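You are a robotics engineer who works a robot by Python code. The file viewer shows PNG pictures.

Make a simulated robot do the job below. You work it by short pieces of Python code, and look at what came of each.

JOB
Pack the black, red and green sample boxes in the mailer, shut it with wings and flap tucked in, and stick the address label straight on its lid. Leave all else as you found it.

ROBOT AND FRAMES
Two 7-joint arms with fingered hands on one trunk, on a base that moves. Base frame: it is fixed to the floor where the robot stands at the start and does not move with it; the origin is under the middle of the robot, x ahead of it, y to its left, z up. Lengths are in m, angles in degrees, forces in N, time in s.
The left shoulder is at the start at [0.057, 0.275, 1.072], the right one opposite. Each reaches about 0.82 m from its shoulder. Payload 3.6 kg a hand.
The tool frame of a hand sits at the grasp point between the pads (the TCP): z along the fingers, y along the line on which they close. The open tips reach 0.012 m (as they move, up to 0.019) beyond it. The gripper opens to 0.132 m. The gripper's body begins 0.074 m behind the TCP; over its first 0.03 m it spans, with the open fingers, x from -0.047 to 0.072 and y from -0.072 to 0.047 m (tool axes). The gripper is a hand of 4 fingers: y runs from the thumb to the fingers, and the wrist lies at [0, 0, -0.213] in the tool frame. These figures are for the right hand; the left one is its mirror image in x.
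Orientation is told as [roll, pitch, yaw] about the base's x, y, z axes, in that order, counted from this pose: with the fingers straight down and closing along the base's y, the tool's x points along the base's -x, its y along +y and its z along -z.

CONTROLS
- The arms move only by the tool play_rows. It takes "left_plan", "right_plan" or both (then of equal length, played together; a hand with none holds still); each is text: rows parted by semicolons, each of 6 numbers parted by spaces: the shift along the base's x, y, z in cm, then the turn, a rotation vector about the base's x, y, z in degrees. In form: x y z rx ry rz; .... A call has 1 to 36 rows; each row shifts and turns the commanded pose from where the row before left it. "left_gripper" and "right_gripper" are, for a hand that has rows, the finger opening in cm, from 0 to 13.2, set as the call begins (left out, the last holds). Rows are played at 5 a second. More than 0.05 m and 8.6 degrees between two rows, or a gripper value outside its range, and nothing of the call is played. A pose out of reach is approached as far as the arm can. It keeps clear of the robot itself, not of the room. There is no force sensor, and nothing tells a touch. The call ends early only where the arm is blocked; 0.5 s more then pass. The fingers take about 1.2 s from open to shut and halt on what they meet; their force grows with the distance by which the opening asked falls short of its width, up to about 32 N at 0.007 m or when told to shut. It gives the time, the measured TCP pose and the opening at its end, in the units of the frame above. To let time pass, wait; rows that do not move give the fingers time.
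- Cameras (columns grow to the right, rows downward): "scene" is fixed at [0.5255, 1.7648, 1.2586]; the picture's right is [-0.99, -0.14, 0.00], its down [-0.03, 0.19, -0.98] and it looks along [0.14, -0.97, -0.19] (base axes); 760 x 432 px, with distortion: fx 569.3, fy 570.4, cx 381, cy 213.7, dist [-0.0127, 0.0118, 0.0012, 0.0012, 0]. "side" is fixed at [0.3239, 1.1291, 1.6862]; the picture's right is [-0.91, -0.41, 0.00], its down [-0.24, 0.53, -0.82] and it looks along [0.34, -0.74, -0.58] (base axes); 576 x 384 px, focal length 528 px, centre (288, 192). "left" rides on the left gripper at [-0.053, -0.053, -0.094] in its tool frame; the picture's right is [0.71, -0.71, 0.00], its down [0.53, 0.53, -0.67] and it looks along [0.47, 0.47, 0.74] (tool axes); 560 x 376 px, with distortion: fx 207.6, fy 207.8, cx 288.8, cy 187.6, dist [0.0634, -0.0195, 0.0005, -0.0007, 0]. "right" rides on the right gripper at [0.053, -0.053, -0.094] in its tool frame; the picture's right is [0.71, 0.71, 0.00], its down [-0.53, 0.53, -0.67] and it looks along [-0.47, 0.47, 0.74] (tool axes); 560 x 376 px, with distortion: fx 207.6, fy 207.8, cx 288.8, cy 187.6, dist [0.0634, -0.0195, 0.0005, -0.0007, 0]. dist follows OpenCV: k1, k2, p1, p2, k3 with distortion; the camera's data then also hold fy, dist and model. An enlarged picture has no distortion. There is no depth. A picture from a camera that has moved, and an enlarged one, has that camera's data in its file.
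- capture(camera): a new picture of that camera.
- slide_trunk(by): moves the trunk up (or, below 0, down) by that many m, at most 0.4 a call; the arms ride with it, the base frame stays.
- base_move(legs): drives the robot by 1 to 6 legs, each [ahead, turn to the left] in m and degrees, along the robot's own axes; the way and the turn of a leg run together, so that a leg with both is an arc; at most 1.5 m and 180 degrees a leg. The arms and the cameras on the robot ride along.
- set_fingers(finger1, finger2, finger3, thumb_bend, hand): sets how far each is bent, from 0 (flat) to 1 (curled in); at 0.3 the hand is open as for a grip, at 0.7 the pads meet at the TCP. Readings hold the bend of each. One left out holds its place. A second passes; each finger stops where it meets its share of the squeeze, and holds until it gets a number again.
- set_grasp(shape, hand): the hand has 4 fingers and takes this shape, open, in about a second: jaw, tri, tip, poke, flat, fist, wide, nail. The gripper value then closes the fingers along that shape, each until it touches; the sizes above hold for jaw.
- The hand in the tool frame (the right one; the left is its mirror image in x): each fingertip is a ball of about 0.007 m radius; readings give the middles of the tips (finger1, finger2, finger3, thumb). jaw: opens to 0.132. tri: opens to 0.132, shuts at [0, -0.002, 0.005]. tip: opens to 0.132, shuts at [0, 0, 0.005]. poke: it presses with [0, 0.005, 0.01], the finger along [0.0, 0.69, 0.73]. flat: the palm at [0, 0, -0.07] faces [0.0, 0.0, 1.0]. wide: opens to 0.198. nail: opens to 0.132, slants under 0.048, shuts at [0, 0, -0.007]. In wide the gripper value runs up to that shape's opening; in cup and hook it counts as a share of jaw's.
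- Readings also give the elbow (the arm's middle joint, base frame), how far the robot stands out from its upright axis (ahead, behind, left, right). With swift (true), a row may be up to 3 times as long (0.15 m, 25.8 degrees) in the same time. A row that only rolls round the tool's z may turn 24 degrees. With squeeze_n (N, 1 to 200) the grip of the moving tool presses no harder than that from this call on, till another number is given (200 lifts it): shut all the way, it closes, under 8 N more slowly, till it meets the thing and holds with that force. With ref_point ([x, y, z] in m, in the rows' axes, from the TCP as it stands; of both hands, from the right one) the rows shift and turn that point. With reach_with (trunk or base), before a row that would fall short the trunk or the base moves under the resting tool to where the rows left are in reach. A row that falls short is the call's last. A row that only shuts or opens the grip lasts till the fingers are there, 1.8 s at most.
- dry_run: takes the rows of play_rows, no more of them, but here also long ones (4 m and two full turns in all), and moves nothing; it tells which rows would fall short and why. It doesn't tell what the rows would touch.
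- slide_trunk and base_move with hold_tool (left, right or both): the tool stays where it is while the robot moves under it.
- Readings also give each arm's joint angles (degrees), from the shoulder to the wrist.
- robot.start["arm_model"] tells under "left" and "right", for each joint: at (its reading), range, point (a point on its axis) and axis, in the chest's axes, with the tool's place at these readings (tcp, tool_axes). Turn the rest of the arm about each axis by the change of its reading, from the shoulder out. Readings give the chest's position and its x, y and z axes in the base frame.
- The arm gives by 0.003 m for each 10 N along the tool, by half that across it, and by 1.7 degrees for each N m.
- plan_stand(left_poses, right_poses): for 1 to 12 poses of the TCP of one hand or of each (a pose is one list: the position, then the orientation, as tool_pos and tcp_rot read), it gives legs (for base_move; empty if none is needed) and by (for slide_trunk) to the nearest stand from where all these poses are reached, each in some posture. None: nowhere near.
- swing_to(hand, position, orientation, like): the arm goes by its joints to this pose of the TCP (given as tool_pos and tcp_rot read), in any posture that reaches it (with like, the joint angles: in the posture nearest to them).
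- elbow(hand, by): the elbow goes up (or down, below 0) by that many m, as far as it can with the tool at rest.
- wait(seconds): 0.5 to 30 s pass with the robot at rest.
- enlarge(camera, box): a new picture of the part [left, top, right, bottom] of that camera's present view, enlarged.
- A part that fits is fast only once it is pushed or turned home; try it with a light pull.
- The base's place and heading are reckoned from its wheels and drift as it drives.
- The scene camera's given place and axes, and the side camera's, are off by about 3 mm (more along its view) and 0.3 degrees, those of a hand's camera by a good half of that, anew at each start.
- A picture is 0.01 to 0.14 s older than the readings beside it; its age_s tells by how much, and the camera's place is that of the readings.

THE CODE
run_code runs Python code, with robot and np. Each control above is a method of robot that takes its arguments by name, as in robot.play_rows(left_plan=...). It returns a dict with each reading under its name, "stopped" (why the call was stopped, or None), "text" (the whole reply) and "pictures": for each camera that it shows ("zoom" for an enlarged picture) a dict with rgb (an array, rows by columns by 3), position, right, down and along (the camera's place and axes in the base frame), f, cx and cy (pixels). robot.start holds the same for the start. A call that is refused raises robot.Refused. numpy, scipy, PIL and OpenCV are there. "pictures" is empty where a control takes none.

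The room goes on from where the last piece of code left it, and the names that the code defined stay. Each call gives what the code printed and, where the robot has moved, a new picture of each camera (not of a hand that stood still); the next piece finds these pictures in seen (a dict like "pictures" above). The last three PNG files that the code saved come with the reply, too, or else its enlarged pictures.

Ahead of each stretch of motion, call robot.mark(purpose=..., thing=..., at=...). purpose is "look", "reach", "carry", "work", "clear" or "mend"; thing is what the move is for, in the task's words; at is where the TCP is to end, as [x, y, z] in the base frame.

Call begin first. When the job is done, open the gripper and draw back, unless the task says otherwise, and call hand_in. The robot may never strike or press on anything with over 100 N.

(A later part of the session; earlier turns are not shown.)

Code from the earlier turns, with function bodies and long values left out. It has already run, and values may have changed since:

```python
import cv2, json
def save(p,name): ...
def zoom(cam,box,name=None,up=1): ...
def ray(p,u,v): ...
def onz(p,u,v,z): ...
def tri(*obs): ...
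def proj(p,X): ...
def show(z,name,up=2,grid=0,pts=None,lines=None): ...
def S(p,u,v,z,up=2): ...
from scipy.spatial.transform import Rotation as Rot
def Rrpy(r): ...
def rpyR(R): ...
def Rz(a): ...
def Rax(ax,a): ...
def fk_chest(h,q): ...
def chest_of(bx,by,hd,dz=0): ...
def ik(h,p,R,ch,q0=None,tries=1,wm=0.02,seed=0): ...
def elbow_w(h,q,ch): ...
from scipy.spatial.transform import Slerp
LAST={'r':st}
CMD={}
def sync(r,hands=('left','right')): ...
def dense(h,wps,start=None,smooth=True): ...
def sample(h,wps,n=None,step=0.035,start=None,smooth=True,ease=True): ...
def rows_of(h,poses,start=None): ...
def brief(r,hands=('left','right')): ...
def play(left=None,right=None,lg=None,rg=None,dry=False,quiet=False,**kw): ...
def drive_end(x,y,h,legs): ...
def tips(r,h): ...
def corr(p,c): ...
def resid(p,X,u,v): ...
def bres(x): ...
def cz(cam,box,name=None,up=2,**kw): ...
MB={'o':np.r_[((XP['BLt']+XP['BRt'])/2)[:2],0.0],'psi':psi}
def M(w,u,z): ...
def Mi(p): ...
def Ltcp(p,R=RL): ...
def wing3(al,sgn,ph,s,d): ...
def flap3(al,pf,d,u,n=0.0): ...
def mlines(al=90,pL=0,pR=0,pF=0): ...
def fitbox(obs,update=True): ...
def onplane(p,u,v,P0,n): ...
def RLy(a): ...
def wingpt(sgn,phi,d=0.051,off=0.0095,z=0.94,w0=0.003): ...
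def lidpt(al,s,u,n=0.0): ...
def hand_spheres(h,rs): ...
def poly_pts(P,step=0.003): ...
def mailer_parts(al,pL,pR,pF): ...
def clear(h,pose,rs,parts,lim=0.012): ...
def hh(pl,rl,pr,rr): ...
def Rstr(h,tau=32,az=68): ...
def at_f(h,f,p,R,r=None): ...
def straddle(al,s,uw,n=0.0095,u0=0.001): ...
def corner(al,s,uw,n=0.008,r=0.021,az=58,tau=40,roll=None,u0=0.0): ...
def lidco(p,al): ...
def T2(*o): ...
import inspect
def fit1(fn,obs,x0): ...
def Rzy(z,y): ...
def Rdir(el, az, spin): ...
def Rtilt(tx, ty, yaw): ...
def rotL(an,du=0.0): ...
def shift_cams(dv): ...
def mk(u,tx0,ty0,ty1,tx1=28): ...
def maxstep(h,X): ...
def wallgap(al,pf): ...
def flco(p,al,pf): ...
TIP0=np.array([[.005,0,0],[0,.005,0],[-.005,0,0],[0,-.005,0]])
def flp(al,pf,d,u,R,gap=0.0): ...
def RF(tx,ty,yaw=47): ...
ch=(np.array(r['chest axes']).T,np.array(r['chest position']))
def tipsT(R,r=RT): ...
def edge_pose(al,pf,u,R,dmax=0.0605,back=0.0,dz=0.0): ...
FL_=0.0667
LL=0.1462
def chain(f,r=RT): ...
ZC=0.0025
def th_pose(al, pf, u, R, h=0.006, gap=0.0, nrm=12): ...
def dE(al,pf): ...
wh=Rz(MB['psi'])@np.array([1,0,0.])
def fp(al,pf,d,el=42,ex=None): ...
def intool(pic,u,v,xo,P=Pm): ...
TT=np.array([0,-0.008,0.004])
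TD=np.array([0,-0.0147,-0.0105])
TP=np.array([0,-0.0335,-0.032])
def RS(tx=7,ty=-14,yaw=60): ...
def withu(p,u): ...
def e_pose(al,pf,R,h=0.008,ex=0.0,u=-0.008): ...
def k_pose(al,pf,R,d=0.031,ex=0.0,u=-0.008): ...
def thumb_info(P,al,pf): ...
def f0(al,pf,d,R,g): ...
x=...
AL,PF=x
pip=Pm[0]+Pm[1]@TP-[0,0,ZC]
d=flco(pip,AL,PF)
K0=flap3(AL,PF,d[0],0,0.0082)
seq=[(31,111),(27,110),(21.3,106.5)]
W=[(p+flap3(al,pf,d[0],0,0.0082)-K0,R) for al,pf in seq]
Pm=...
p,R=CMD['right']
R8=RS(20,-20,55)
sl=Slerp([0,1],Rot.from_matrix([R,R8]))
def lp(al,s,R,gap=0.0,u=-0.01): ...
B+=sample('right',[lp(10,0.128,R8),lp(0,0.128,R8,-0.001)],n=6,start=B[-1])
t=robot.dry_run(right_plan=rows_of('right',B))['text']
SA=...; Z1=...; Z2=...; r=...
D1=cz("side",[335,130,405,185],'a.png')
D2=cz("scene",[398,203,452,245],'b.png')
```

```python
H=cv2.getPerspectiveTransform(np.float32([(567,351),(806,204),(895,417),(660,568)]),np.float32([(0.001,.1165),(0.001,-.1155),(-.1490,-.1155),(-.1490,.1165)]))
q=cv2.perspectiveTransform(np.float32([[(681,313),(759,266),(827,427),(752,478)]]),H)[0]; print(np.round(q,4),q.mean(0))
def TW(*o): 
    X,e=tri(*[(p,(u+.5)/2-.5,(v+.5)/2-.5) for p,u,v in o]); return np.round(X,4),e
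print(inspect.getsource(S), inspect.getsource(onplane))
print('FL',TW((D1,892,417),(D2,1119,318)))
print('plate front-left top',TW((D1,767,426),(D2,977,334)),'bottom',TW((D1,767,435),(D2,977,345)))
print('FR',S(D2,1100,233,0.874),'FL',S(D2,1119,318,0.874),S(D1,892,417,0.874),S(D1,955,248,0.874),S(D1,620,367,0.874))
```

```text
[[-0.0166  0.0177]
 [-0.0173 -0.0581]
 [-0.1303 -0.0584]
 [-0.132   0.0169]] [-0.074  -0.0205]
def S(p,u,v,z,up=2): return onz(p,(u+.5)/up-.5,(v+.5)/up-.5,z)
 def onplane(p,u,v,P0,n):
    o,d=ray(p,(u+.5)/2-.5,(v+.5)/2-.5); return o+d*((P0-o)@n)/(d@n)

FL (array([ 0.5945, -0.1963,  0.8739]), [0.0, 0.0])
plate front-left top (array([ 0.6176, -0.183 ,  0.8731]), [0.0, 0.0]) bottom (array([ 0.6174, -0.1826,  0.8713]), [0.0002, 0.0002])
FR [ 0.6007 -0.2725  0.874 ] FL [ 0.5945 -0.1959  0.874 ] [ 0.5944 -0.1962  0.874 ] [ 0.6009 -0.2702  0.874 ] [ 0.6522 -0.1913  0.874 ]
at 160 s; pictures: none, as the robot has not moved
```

```python
LYAW=5.1; la=Rz(LYAW)@np.array([1,0,0.]); lb=Rz(LYAW)@np.array([0,1,0.])
LF=np.array([0.59775,-0.234,0.874])   # middle of the label's front edge
def pick_pose(g,inset=0.011,back=0.0,el=0):
    R=Rdir(el,LYAW+g,0); return (LF+inset*la-R[:,2]*(0.005+back),R)
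p,R=CMD['right']
for g in(20,25,32):
    Pk=pick_pose(g); Pre=pick_pose(g,back=0.05); sl=Slerp([0,1],Rot.from_matrix([R,Pk[1]]))
    Wp=[(p+[-0.003,-0.003,0.025],R),(np.array([0.655,0.23,0.975]),sl(0.2).as_matrix()),(np.array([0.63,0.0,0.965]),sl(0.6).as_matrix()),(np.array([0.575,-0.2,0.905]),sl(0.93).as_matrix()),Pre,Pk]
    B=sample('right',Wp,n=24)
    t=robot.dry_run(right_plan=rows_of('right',B))['text']; print(g,maxstep('right',B),t.split('\n')[0][:500])
    q=r['right_joint angles']
    for b in B[3::4]:
        q,e,mg=ik('right',b[0],b[1],ch,q,wm=0.02); print('   ',np.round(q),round(e,2),np.round(elbow_w('right',q,ch),2),np.round(b[0]-.213*b[1][:,2],2))
```

```text
20 (np.float64(0.03723699323324603), np.float64(5.57604497545843)) right hand would fall short: row 11, 12, 13, 14, 15, 16, 17, 18, 19, 20, 21 (row 11: joint 4 at its end (1 is at the shoulder); short by 0.024 m and 3.0 degrees; another posture of the arm reaches the last pose; with reach_with the robot looks for a place from which the rows are in reach)
    [ 101.   14.  -65.   88. -111.   79.  119.] 0.0 [ 0.58 -0.08  1.1 ] [0.58 0.21 1.14]
    [  97.   33.  -66.  122. -124.   87.  123.] 0.0 [ 0.58 -0.19  1.11] [0.51 0.09 1.13]
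    [  44.   14.  -21.  144. -164.  115.   54.] 2.23 [ 0.49 -0.18  0.83] [ 0.46 -0.05  1.07]
    [ -10.   68.    0.  144. -150.   24.   51.] 5.38 [ 0.24 -0.44  0.93] [ 0.41 -0.2   0.99]
    [ -43.   60.   14.  138. -139.   -6.   16.] 0.0 [ 0.1  -0.41  0.95] [ 0.37 -0.32  0.9 ]
    [ -32.   64.    5.  131. -121.  -10.   -4.] 0.0 [ 0.15 -0.43  0.94] [ 0.41 -0.33  0.87]
25 (np.float64(0.0373893262431313), np.float64(5.683659299933472)) right hand would fall short: row 11, 12, 13, 14, 15, 16, 17, 18, 19, 20, 21 (row 11: joint 4 at its end (1 is at the shoulder); short by 0.022 m and 3.0 degrees; another posture of the arm reaches the last pose; with reach_with the robot looks for a place from which the rows are in reach)
    [ 100.   14.  -65.   88. -111.   79.  118.] 0.0 [ 0.58 -0.08  1.1 ] [0.58 0.21 1.14]
    [  91.   32.  -61.  123. -127.   90.  119.] 0.0 [ 0.59 -0.19  1.08] [0.52 0.09 1.13]
    [  40.    8.  -15.  144. -164.  114.   44.] 2.38 [ 0.47 -0.16  0.81] [ 0.46 -0.06  1.07]
    [ -12.   75.    1.  144. -156.   18.   60.] 4.37 [ 0.24 -0.45  0.97] [ 0.41 -0.21  0.99]
    [ -45.   69.   14.  134. -139.  -15.   20.] 0.0 [ 0.12 -0.43  0.99] [ 0.38 -0.34  0.89]
    [ -32.   74.    2.  128. -126.  -19.    6.] 0.0 [ 0.17 -0.45  0.98] [ 0.42 -0.34  0.87]
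32 (np.float64(0.03759536996074924), np.float64(5.855941282966257)) right hand would fall short: row 11, 12, 13, 14, 15, 16, 17, 18, 19, 20, 21 (row 11: joint 4 at its end (1 is at the shoulder); short by 0.026 m and 4.0 degrees; another posture of the arm reaches the last pose; with reach_with the robot looks for a place from which the rows are in reach)
    [ 100.   14.  -65.   89. -112.   78.  118.] 0.0 [ 0.58 -0.08  1.1 ] [0.58 0.2  1.14]
    [  91.   34.  -62.  124. -127.   86.  118.] 0.0 [ 0.58 -0.2   1.08] [0.52 0.08 1.12]
    [  36.   -2.   -6.  144. -164.  114.   28.] 2.39 [ 0.44 -0.11  0.79] [ 0.47 -0.08  1.06]
    [ -16.   81.    2.  144. -164.   12.   70.] 2.93 [ 0.24 -0.46  1.  ] [ 0.42 -0.23  0.98]
    [ -47.   80.   13.  128. -140.  -27.   25.] 0.0 [ 0.16 -0.45  1.03] [ 0.4  -0.37  0.89]
    [ -31.   80.   -0.  123. -139.  -27.   22.] 0.0 [ 0.19 -0.45  1.01] [ 0.43 -0.36  0.87]
at 160 s; pictures: scene, side
```

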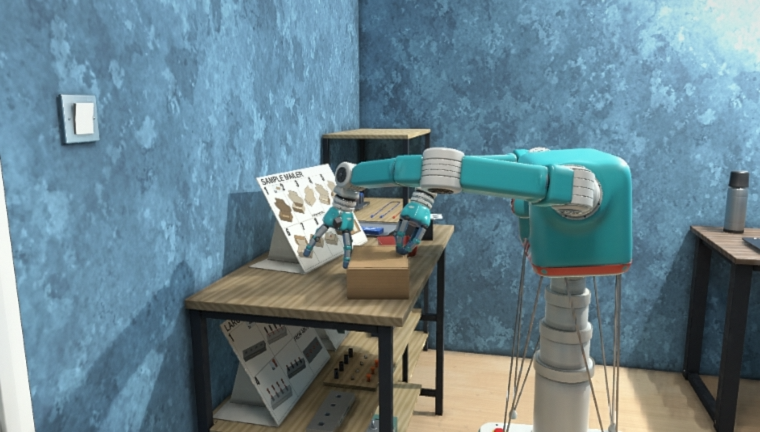

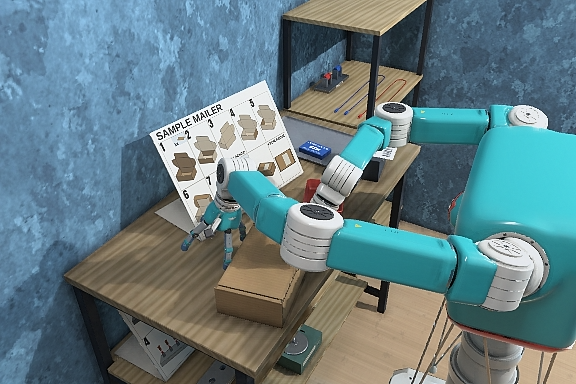

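```python
uh=M(0,1,0)-M(0,0,0); wh=Rz(MB['psi'])@np.array([1,0,0.])
LFAR=LF+0.115*la
def peel(Pk,th,lift=0.0):
    Q=Rax(lb,th); return (LFAR+Q@(Pk[0]-LFAR)+[0,0,lift],Q@Pk[1])
def place(Pk,th,lift=0.0):
    P=peel(Pk,th); Q=Rz(MB['psi']-LYAW); return (M(-0.0165,-0.0205,0.8765+lift)+Q@(P[0]-LFAR),Q@P[1])
print(peel(pick_pose(25),20)[0])
for g in(25,32):
    Pk=pick_pose(g); Pre=pick_pose(g,back=0.045)
    Wp=[(p+[-0.003,-0.003,0.025],R),(np.array([0.655,0.23,0.975]),Rdir(52,52,35)),(np.array([0.62,0.05,0.96]),Rdir(28,68,15)),(np.array([0.572,-0.14,0.925]),Rdir(8,56,3)),(Pre[0]+[-0.003,0.012,0.015],Rdir(0,LYAW+g+5,0)),Pre,Pk]
    B=sample('right',Wp,n=18)
    Pp=peel(Pk,20,0.03); Pl=place(Pk,20,0.02)
    W2=[peel(Pk,20),Pp,(np.array([0.615,-0.13,0.955]),Rz(24)@Pp[1]),(np.array([0.64,0.05,0.955]),Rz(30)@Pp[1]),(np.array([0.675,0.22,0.945]),Rz(12)@Pp[1]),Pl,place(Pk,20),place(Pk,14)]
    B2=sample('right',W2,n=18,start=Pk)
    t=robot.dry_run(right_plan=rows_of('right',B+B2))['text']; print(g,t.split('\n')[0][:600])
    q=r['right_joint angles']
    for b in (B+B2)[2::3]:
        q,e,mg=ik('right',b[0],b[1],ch,q,wm=0.02); w=b[0]-.213*b[1][:,2]; print('   ',np.round(q),round(e,2),np.round(elbow_w('right',q,ch),2),np.round(w,2),round(np.linalg.norm(w-[0.277,-0.143,1.07]),3))
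```

```text
[ 0.6109 -0.2349  0.9111]
25 every row is in reach
    [  98.   11.  -63.   82. -109.   76.  104.] 0.0 [ 0.58 -0.07  1.08] [0.61 0.22 1.13] 0.491
    [  97.   26.  -64.  104. -110.   72.   86.] 0.0 [ 0.59 -0.15  1.1 ] [0.58 0.14 1.14] 0.415
    [  49.   31.  -24.  132. -121.   82.   36.] 0.0 [ 0.51 -0.26  0.88] [ 0.55 -0.06  1.08] 0.288
    [ -0.  63.   4. 141. -86.  37. -14.] 0.0 [ 0.27 -0.43  0.91] [ 0.48 -0.25  1.  ] 0.243
    [-39.  63.  20. 131. -19.  24. -99.] 0.0 [ 0.12 -0.42  0.96] [ 0.4  -0.36  0.91] 0.298
    [ -31.   65.    6.  128.   23.   13. -147.] 0.0 [ 0.15 -0.43  0.94] [ 0.42 -0.34  0.87] 0.314
    [ -42.   83.   22.  134.   43.    1. -142.] 0.0 [ 0.18 -0.46  1.04] [ 0.43 -0.34  0.96] 0.278
    [-42.  95.  32. 133. -20.  13. -67.] 0.0 [ 0.23 -0.46  1.09] [ 0.47 -0.33  1.02] 0.274
    [ -43.  141.   28.  134.  103.   30. -172.] 0.02 [ 0.4  -0.35  1.23] [ 0.52 -0.19  1.02] 0.258
    [ -66.  147.   68.  123.  111.    9. -172.] 8.67 [ 0.45 -0.33  1.19] [ 0.53 -0.02  1.02] 0.289
    [ -66.  147.   74.  123.  119.    5. -172.] 23.55 [ 0.45 -0.33  1.19] [0.53 0.17 1.01] 0.405
    [ -66.  147.   71.  123.  116.    8. -172.] 27.78 [ 0.45 -0.33  1.19] [0.52 0.2  0.95] 0.439
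32 right hand would fall short: row 32, 33, 34, 35, 36 (row 32: joint 5 at its end (1 is at the shoulder); short by 0.006 m and 1.0 degrees; another posture of the arm reaches the last pose; with reach_with the robot looks for a place from which the rows are in reach)
    [  98.   11.  -63.   82. -109.   76.  104.] 0.0 [ 0.58 -0.07  1.08] [0.61 0.22 1.13] 0.492
    [  97.   26.  -64.  103. -110.   73.   86.] 0.0 [ 0.59 -0.15  1.1 ] [0.58 0.14 1.14] 0.417
    [  54.   38.  -31.  132. -119.   75.   42.] 0.0 [ 0.52 -0.28  0.92] [ 0.55 -0.05  1.09] 0.29
    [  3.  67.   0. 142. -89.  35. -10.] 0.0 [ 0.29 -0.44  0.92] [ 0.49 -0.24  1.  ] 0.24
    [ -37.   67.   19.  127.  -15.   31. -102.] 0.0 [ 0.14 -0.43  0.97] [ 0.42 -0.38  0.91] 0.317
    [ -30.   68.    7.  123.    6.   21. -127.] 0.0 [ 0.17 -0.43  0.95] [ 0.43 -0.36  0.87] 0.335
    [ -42.   86.   21.  128.   11.   13. -108.] 0.0 [ 0.19 -0.46  1.05] [ 0.45 -0.36  0.95] 0.303
    [-41.  99.  30. 127.   1.  23. -87.] 0.0 [ 0.24 -0.46  1.11] [ 0.49 -0.34  1.02] 0.3
    [ -52.  137.   37.  128.   77.   27. -151.] 0.0 [ 0.4  -0.37  1.2 ] [ 0.55 -0.21  1.02] 0.282
    [ -66.  147.   67.  124.  110.   10. -172.] 7.49 [ 0.45 -0.33  1.19] [ 0.55 -0.03  1.01] 0.302
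    [ -66.  147.   74.  123.  118.    6. -172.] 22.59 [ 0.45 -0.33  1.19] [0.55 0.15 1.  ] 0.401
    [ -66.  147.   71.  124.  115.    8. -172.] 26.85 [ 0.45 -0.33  1.19] [0.53 0.18 0.95] 0.432
at 160 s; pictures: scene, side
```

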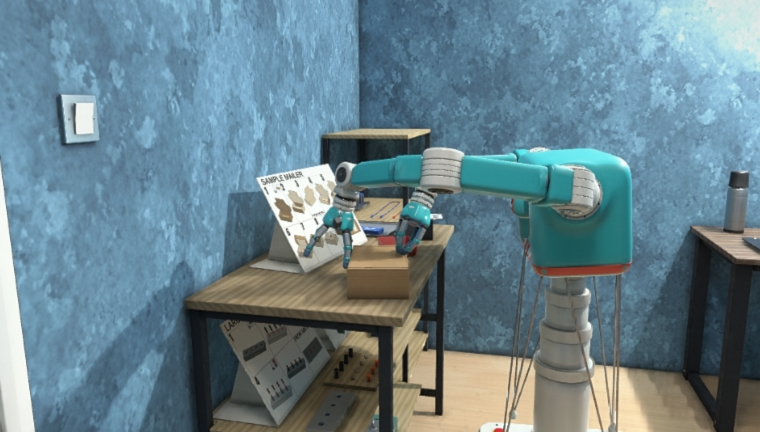

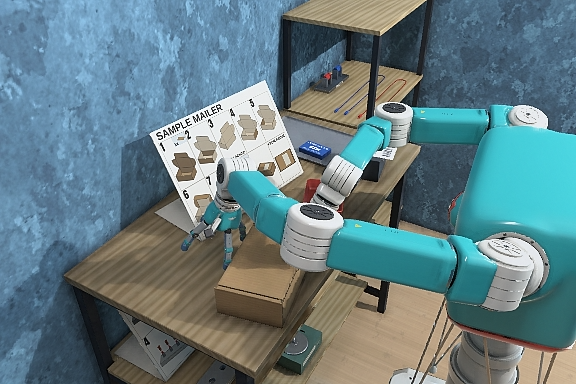

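```python
G=25; Pk=pick_pose(G); Pre=pick_pose(G,back=0.045)
Wp=[(p+[-0.003,-0.003,0.025],R),(np.array([0.66,0.23,0.97]),Rdir(52,52,35)),(np.array([0.625,0.05,0.965]),Rdir(26,68,15))]
B=sample('right',Wp,n=13)
t=robot.dry_run(right_plan=rows_of('right',B))['text']; print(t.split('\n')[0][:300],maxstep('right',B))
if t.startswith('every row'):
    robot.mark(purpose="reach",thing="address label",at=[float(x) for x in np.round(Pk[0],3)])
    r=play(right=B)
    r=robot.set_grasp(shape="tip",hand="right"); LAST['r']=r
    print(r['right_fingertips'],r['right_bend'],r['right_finger_gap'],r['right_tool_pos'])
    SA=cz("scene",[335,220,435,305],'a.png')
    D1=cz("side",[335,130,405,185],'b.png')
    RA=cz("right",[0,0,560,376],'c.png')
```

```text
every row is in reach (np.float64(0.03477082496853355), np.float64(8.746790869580272))
Traceback (most recent call last):
  File "code120", line 7, in <module>
    r=play(right=B)
  File "code12", line 45, in play
    r=robot.play_rows(**a,**kw); LAST['r']=r
Refused: row 6 steps farther than a row can; nothing moved
at 160 s; pictures: scene, side
```

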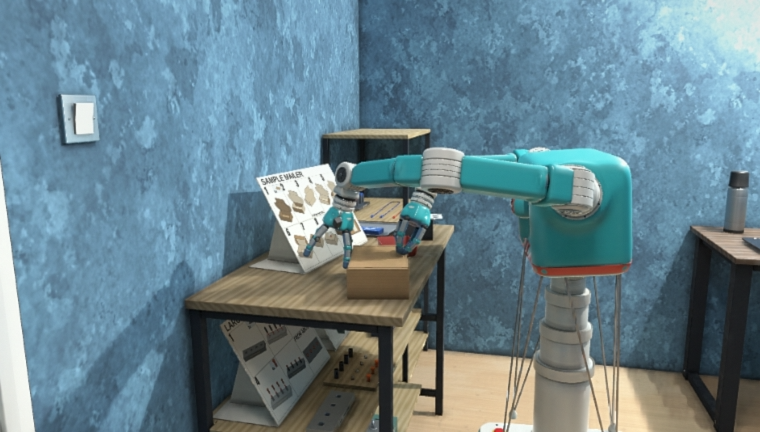

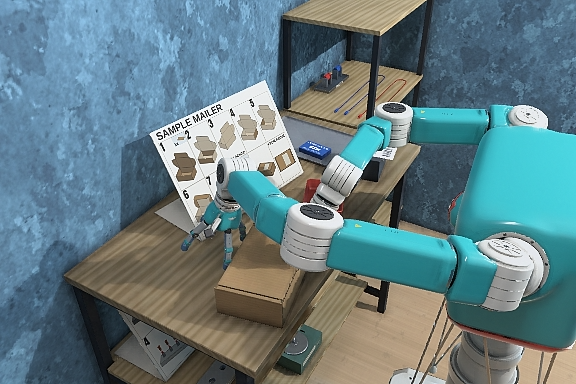

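```python
B=sample('right',Wp,n=14); print(maxstep('right',B))
robot.mark(purpose="reach",thing="address label",at=[float(x) for x in np.round(Pk[0],3)])
r=play(right=B)
r=robot.set_grasp(shape="tip",hand="right"); LAST['r']=r
print(r['right_fingertips'],r['right_bend'],r['right_finger_gap'],r['right_tool_pos'])
SA=cz("scene",[335,220,435,305],'a.png')
D1=cz("side",[335,130,405,185],'b.png')
RA=cz("right",[0,0,560,376],'c.png')
```

```text
(np.float64(0.03231311365897711), np.float64(8.12674669505525))
stopped: None t 162.8 base [0.2204, 0.1316, -0.1] chest [0.2364, 0.1324, 1.0492]
  right [0.6225, 0.0484, 0.9614] [-67.0, -14.3, 153.7] gap 0.0001 q [79.4, 78.9, -77.4, 136.3, -115.3, 11.4, 41.5] elb [0.4513, -0.4043, 1.1055] err mm [-2.5 -1.6 -3.6]
[[0.0885, 0.0003, -0.0023], [0.0007, 0.0678, 0.0074], [-0.0886, 0.0003, -0.0029], [0.0, -0.0675, 0.0082]] [0.14, 0.33, 0.13, 0.32] 0.1249 [0.6222, 0.0485, 0.9613]
at 164 s; pictures: scene, right, side, a.png, b.png, c.png
```

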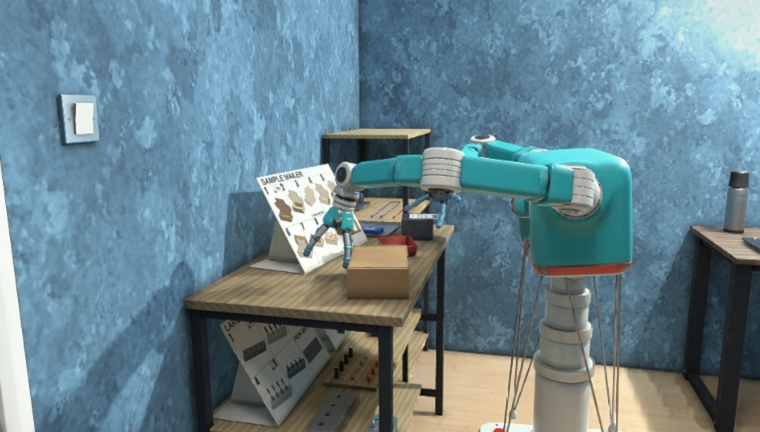

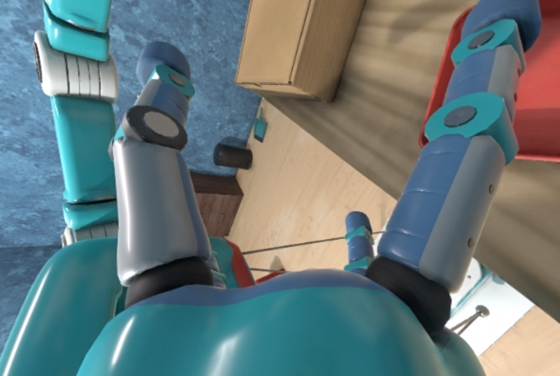

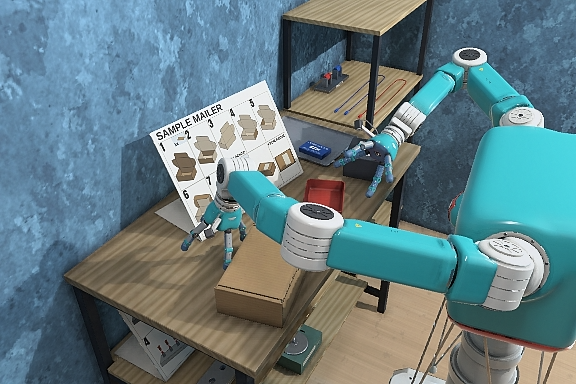

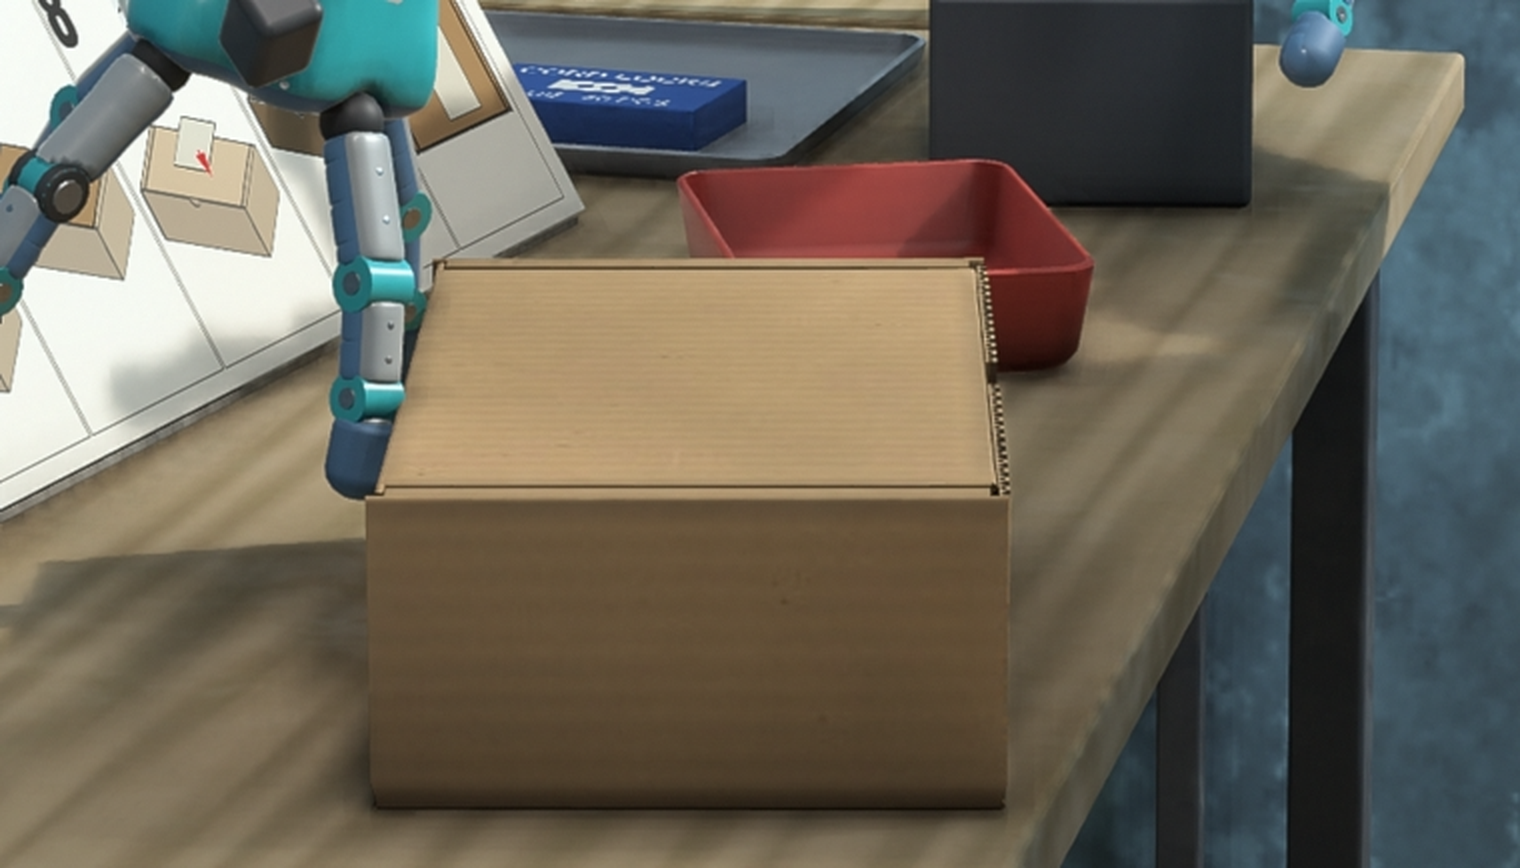

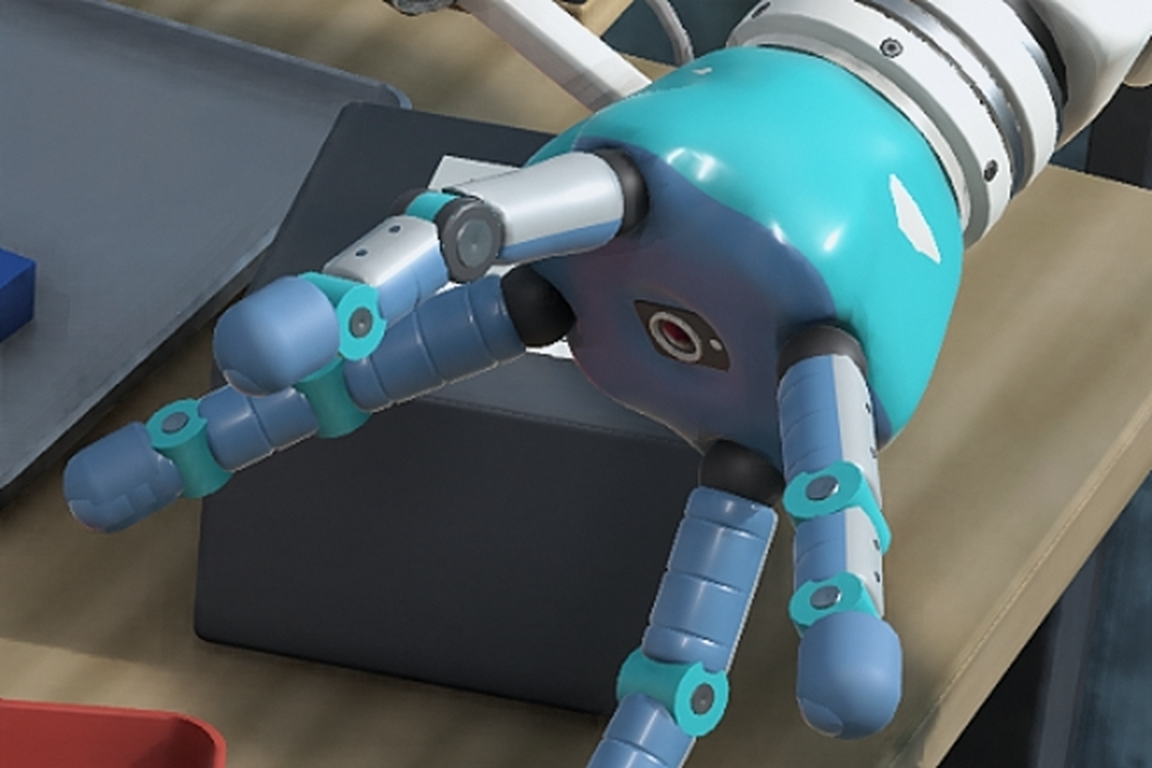

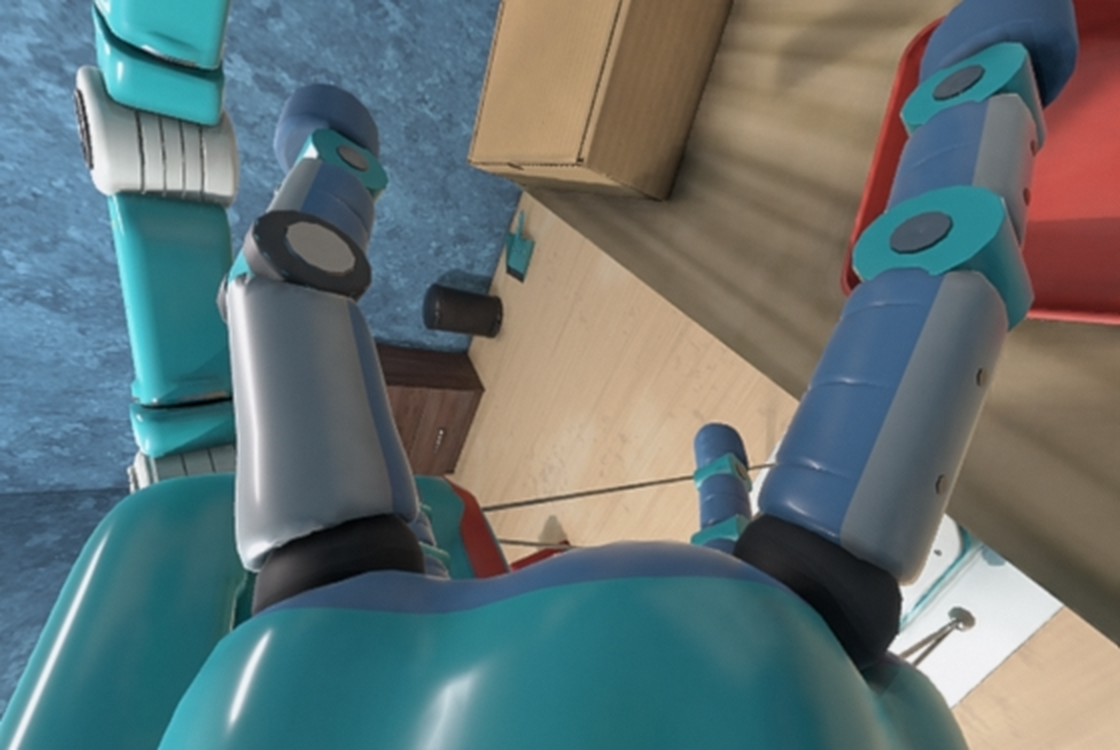

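```python
print('disp back-right top',S(D1,372,103,0.873),'back-left top',S(D1,212,372,0.873),'label BR',S(D1,443,156,0.874))
G=23; Pk=pick_pose(G); Pre=pick_pose(G,back=0.04)
Pre=(Pre[0]+[0,0,ZC],Pre[1])
Wp=[(np.array([0.572,-0.14,0.935]),Rdir(8,56,3)),(Pre[0]+[-0.006,0.012,0.022],Rdir(0,LYAW+G+6,0)),Pre]
B=sample('right',Wp,n=14); print(maxstep('right',B))
for b in B[5:]: print(np.round(b[0],3),'f1',np.round(b[0]+b[1]@[0.09,0,-0.002],3),'f2',np.round(b[0]+b[1]@[0,0.05,-0.03],3))
Pp=peel(Pk,20,0.03); Pl=place(Pk,20,0.02)
W2=[Pk,peel(Pk,20),Pp,(np.array([0.615,-0.13,0.955]),Rz(24)@Pp[1]),(np.array([0.64,0.05,0.955]),Rz(30)@Pp[1]),(np.array([0.675,0.22,0.945]),Rz(12)@Pp[1]),Pl,place(Pk,20),place(Pk,14)]
B2=sample('right',W2,n=22,start=Pre)
t=robot.dry_run(right_plan=rows_of('right',B+B2))['text']; print(t.split('\n')[0][:600])
```

```text
disp back-right top [ 0.737  -0.2788  0.873 ] back-left top [ 0.7303 -0.1541  0.873 ] label BR [ 0.7145 -0.2611  0.874 ]
(np.float64(0.030487482380150116), np.float64(5.545297234784536))
[ 0.579 -0.098  0.944] f1 [ 0.654 -0.148  0.936] f2 [ 0.554 -0.13   0.902]
[ 0.574 -0.127  0.938] f1 [ 0.647 -0.179  0.933] f2 [ 0.55  -0.157  0.894]
[ 0.57  -0.155  0.932] f1 [ 0.641 -0.211  0.928] f2 [ 0.547 -0.182  0.886]
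[ 0.567 -0.183  0.925] f1 [ 0.632 -0.245  0.922] f2 [ 0.543 -0.207  0.878]
[ 0.565 -0.208  0.917] f1 [ 0.625 -0.275  0.916] f2 [ 0.54  -0.23   0.869]
[ 0.563 -0.228  0.908] f1 [ 0.618 -0.299  0.908] f2 [ 0.539 -0.247  0.859]
[ 0.563 -0.241  0.899] f1 [ 0.612 -0.317  0.899] f2 [ 0.538 -0.258  0.849]
[ 0.565 -0.249  0.888] f1 [ 0.61  -0.328  0.888] f2 [ 0.54  -0.265  0.838]
[ 0.569 -0.254  0.876] f1 [ 0.61  -0.335  0.876] f2 [ 0.543 -0.268  0.826]
every row is in reach
at 164 s; pictures: scene, side
```

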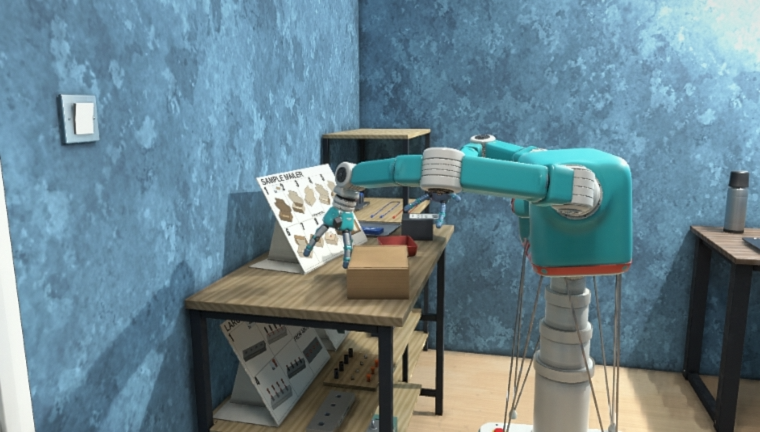

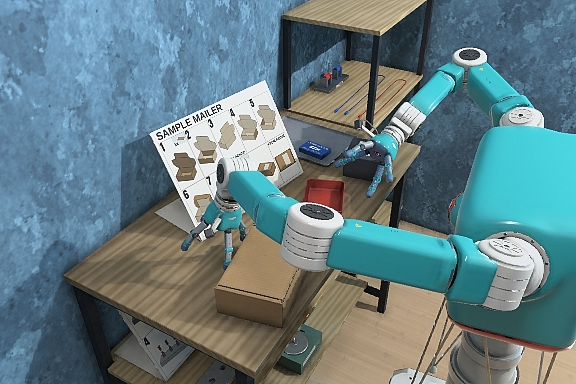

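```python
robot.mark(purpose="reach",thing="address label",at=[float(x) for x in np.round(Pk[0],3)])
r=play(right=B,rg=2.4)
print(r['right_fingertips'])
LC=[LF+0.038*lb,LF-0.038*lb,LFAR-0.038*lb,LFAR+0.038*lb]; LL4=[LC+[LC[0]]]
D2=cz("scene",[398,198,462,245],'a.png',lines=LL4,pts=tips(r,'right'))
D1=cz("side",[335,120,425,190],'b.png',lines=LL4,pts=tips(r,'right'))
RA=cz("right",[100,0,460,240],'c.png',lines=LL4,pts=tips(r,'right'))
```

```text
stopped: None t 167.6 base [0.2204, 0.1316, -0.1] chest [0.2359, 0.1323, 1.0492]
  right [0.564, -0.2552, 0.8728] [-93.0, 0.3, 120.9] gap 0.0238 q [33.1, 107.6, -94.2, 129.8, -105.2, -64.8, -12.5] elb [0.2827, -0.4551, 1.1204] err mm [-5.  -1.  -3.7]
[[0.095, 0.0001, -0.0084], [0.0, 0.0184, 0.0051], [-0.0961, -0.0002, -0.0101], [0.0003, -0.0193, 0.0049]]
at 168 s; pictures: scene, right, side, a.png, b.png, c.png
```

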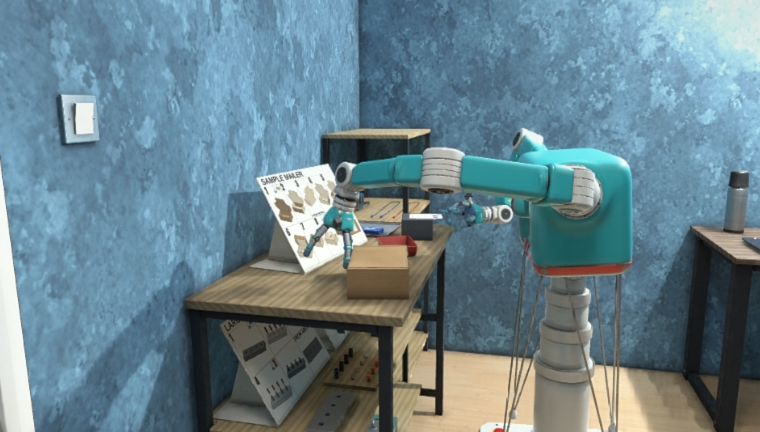

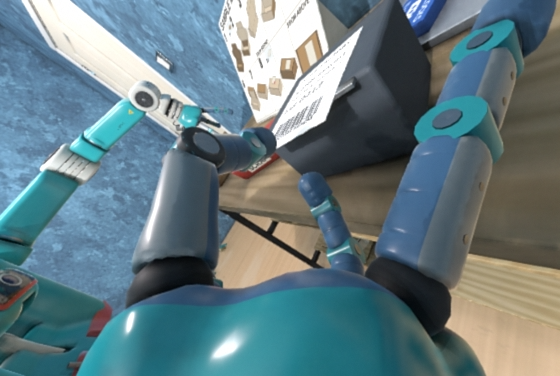

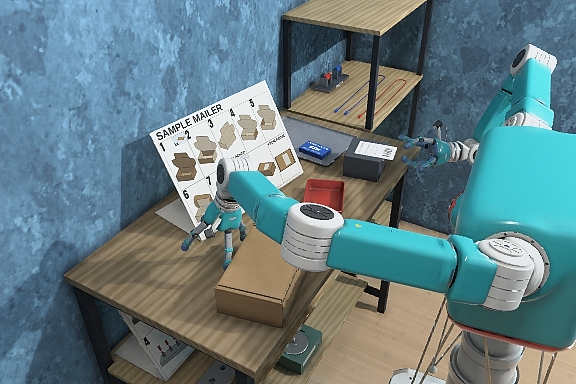

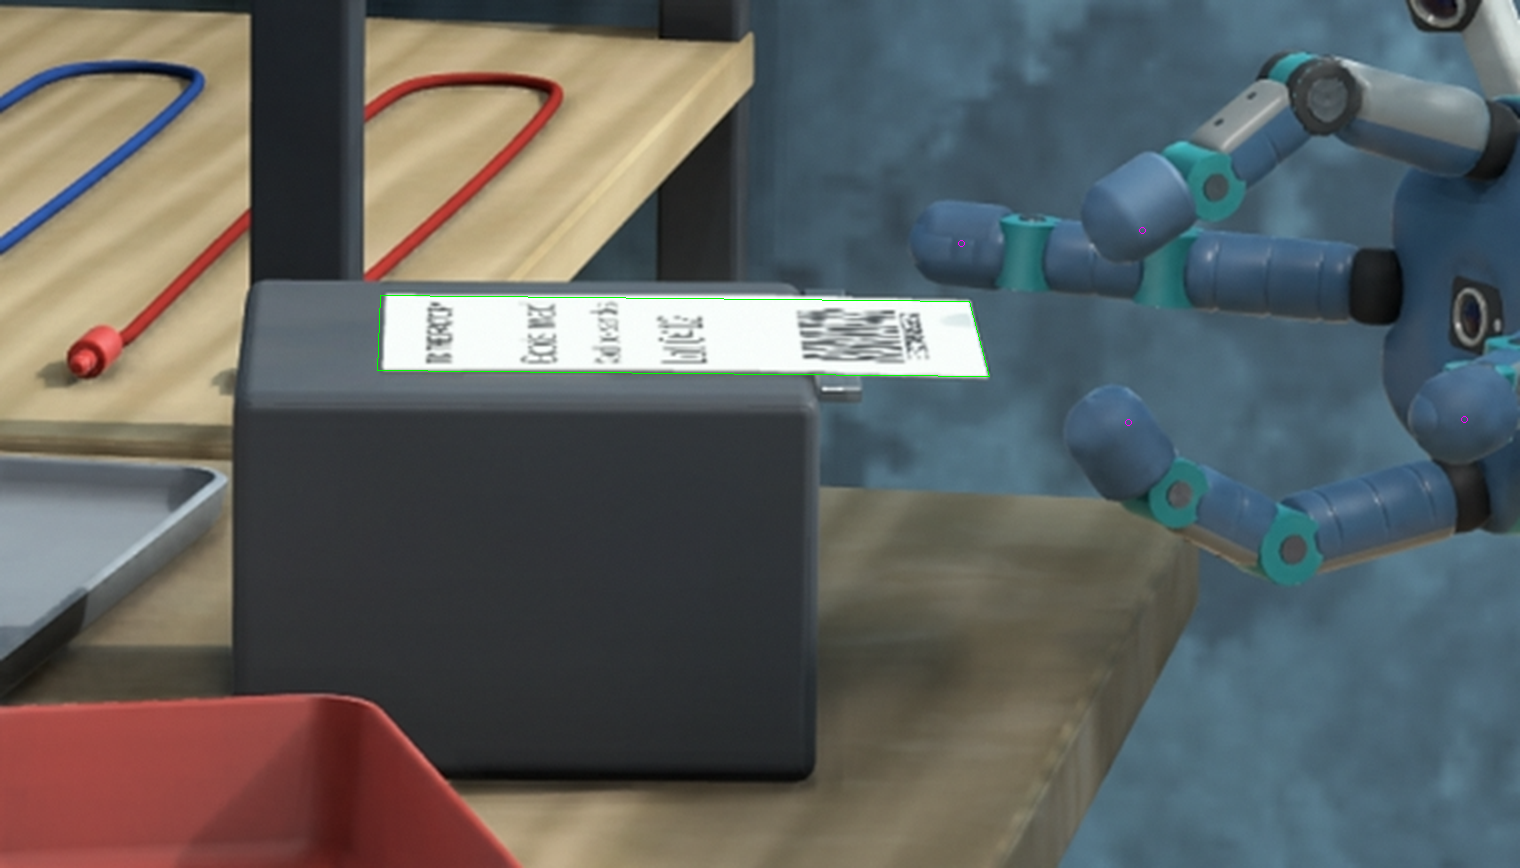

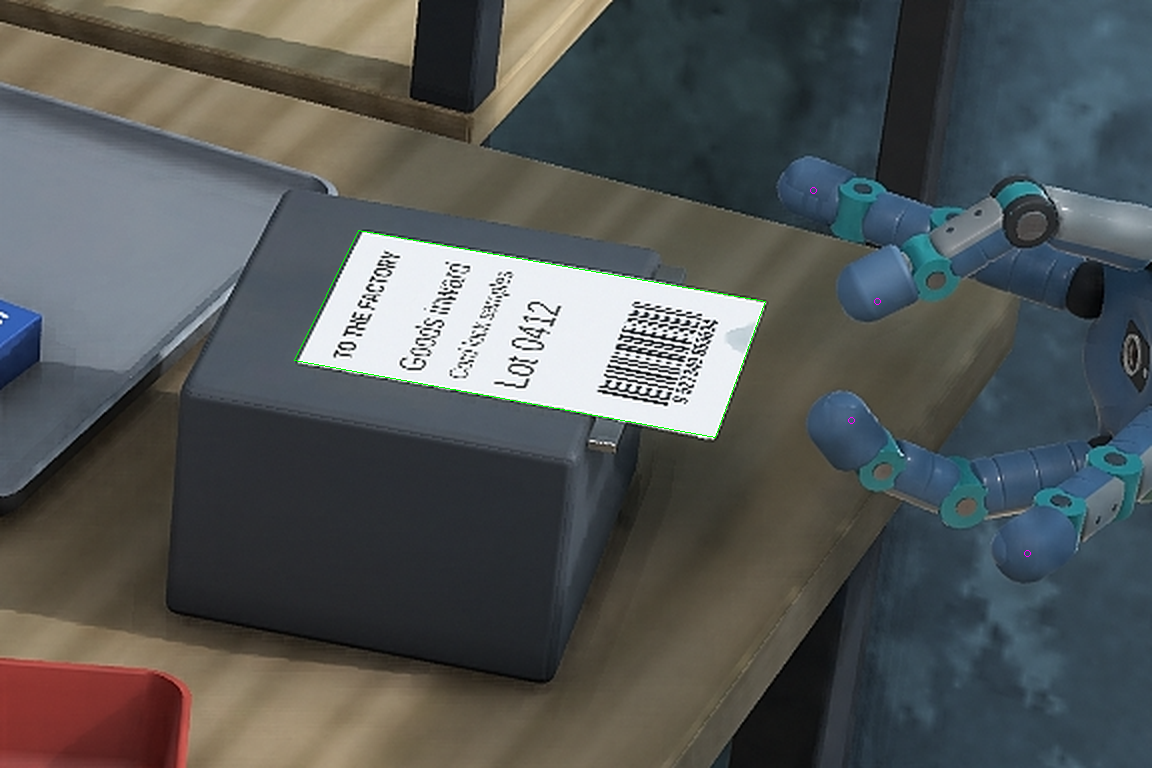

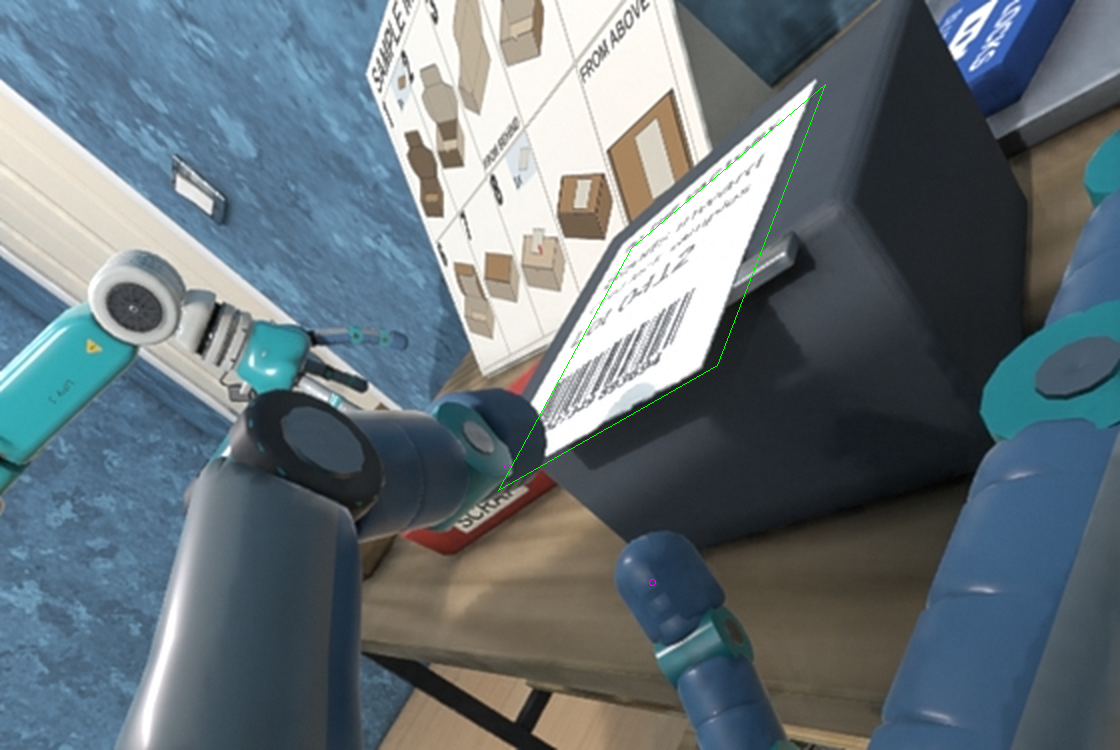

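```python
import inspect
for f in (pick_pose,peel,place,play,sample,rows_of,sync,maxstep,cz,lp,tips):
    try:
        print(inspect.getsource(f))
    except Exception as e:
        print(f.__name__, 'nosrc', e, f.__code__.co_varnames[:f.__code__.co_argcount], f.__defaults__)
print(CMD)
print(LAST['r']['text'])
```

```text
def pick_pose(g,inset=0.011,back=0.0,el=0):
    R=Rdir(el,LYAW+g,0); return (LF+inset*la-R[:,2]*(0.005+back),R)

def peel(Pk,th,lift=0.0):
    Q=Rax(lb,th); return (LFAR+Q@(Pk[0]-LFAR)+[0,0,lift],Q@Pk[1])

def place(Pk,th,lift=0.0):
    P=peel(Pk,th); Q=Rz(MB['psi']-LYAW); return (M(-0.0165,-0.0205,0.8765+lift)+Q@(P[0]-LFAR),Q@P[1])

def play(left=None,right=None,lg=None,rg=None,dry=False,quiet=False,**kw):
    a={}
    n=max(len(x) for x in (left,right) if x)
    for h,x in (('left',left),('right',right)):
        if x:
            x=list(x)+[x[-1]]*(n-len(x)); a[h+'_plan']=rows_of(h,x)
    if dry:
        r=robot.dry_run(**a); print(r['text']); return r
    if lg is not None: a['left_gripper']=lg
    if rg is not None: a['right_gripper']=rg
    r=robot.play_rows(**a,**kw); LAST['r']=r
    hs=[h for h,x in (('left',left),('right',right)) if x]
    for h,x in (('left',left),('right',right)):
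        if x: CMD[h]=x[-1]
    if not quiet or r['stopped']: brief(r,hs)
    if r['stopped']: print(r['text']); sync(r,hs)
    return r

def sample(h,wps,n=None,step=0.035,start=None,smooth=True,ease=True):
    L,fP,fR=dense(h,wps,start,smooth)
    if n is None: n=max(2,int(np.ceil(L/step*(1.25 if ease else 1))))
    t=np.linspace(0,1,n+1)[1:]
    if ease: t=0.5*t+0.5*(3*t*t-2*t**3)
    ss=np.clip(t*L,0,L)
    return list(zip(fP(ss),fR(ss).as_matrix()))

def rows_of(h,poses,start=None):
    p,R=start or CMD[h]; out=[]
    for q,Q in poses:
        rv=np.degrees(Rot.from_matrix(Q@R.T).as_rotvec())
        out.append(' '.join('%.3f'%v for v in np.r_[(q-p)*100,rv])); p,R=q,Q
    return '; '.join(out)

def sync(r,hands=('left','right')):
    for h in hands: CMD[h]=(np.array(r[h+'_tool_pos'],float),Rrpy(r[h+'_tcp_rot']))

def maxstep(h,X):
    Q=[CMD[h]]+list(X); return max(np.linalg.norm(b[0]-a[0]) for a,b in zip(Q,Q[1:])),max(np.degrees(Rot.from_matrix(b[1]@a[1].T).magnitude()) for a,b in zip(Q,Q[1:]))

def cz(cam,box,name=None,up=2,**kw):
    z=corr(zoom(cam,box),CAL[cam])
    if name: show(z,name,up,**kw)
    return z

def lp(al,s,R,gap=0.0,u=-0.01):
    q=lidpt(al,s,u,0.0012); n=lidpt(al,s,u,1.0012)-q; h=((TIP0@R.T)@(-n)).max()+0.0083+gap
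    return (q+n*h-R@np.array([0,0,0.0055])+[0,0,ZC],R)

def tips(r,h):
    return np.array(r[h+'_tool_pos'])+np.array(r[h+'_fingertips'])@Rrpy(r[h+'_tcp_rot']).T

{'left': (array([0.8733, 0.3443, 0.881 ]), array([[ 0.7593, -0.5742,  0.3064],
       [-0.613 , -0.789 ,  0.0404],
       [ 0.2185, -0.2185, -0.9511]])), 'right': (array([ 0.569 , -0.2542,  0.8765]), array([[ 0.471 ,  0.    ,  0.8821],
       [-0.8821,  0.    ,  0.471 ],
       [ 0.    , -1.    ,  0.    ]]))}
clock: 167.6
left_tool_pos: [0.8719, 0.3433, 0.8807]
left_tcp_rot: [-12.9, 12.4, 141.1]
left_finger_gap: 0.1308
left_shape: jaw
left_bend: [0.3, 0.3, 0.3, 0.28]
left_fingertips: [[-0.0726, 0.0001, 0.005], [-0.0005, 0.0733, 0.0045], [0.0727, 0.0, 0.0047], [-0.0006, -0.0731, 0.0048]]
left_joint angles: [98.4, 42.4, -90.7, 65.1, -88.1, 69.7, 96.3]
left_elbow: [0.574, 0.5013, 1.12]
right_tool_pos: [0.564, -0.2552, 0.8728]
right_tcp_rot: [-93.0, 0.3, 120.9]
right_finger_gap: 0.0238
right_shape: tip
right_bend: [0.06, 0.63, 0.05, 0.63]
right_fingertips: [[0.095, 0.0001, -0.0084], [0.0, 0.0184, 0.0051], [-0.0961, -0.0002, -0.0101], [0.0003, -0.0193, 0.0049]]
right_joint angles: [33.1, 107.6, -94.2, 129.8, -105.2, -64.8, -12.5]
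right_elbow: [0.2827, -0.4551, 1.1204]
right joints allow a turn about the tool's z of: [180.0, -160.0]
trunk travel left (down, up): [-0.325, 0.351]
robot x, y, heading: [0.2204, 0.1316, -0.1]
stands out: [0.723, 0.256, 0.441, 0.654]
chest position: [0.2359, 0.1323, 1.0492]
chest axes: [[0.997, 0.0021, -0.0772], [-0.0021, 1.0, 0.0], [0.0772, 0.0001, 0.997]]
at 168 s; pictures: none, as the robot has not moved
```

```python
r=LAST['r']
tp=tips(r,'right'); print(tp)
print('Pk',pick_pose(G)); print(LL4)
L4=np.array(LL4)
ln=[(L4[i],L4[(i+1)%4]) for i in range(4)]
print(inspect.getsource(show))
zs=cz("scene",[398,198,478,255],'a.png',pts=list(tp)+list(L4))
zd=cz("side",[335,110,445,200],'b.png',pts=list(tp)+list(L4))
zr=cz("right",[100,0,460,240],'c.png',pts=list(tp)+list(L4))
```

```text
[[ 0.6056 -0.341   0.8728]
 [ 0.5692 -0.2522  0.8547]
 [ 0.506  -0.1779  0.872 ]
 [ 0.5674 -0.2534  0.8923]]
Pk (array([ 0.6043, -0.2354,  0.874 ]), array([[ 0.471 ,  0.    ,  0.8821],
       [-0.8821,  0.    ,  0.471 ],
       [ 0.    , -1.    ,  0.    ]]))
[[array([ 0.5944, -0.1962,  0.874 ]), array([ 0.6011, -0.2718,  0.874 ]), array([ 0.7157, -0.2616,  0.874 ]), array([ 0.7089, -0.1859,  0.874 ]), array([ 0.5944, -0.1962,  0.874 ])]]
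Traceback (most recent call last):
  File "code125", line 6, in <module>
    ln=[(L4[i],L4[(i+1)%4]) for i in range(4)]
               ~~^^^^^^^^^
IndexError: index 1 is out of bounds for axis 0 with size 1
at 168 s; pictures: none, as the robot has not moved
```

```python
L4=np.array(LL4[0])[:4]
zs=cz("scene",[398,198,478,255],'a.png',pts=list(tp)+list(L4))
zd=cz("side",[335,110,445,200],'b.png',pts=list(tp)+list(L4))
zr=cz("right",[100,0,460,240],'c.png',pts=list(tp)+list(L4))
```

```text
at 168 s; pictures: a.png, b.png, c.png
```

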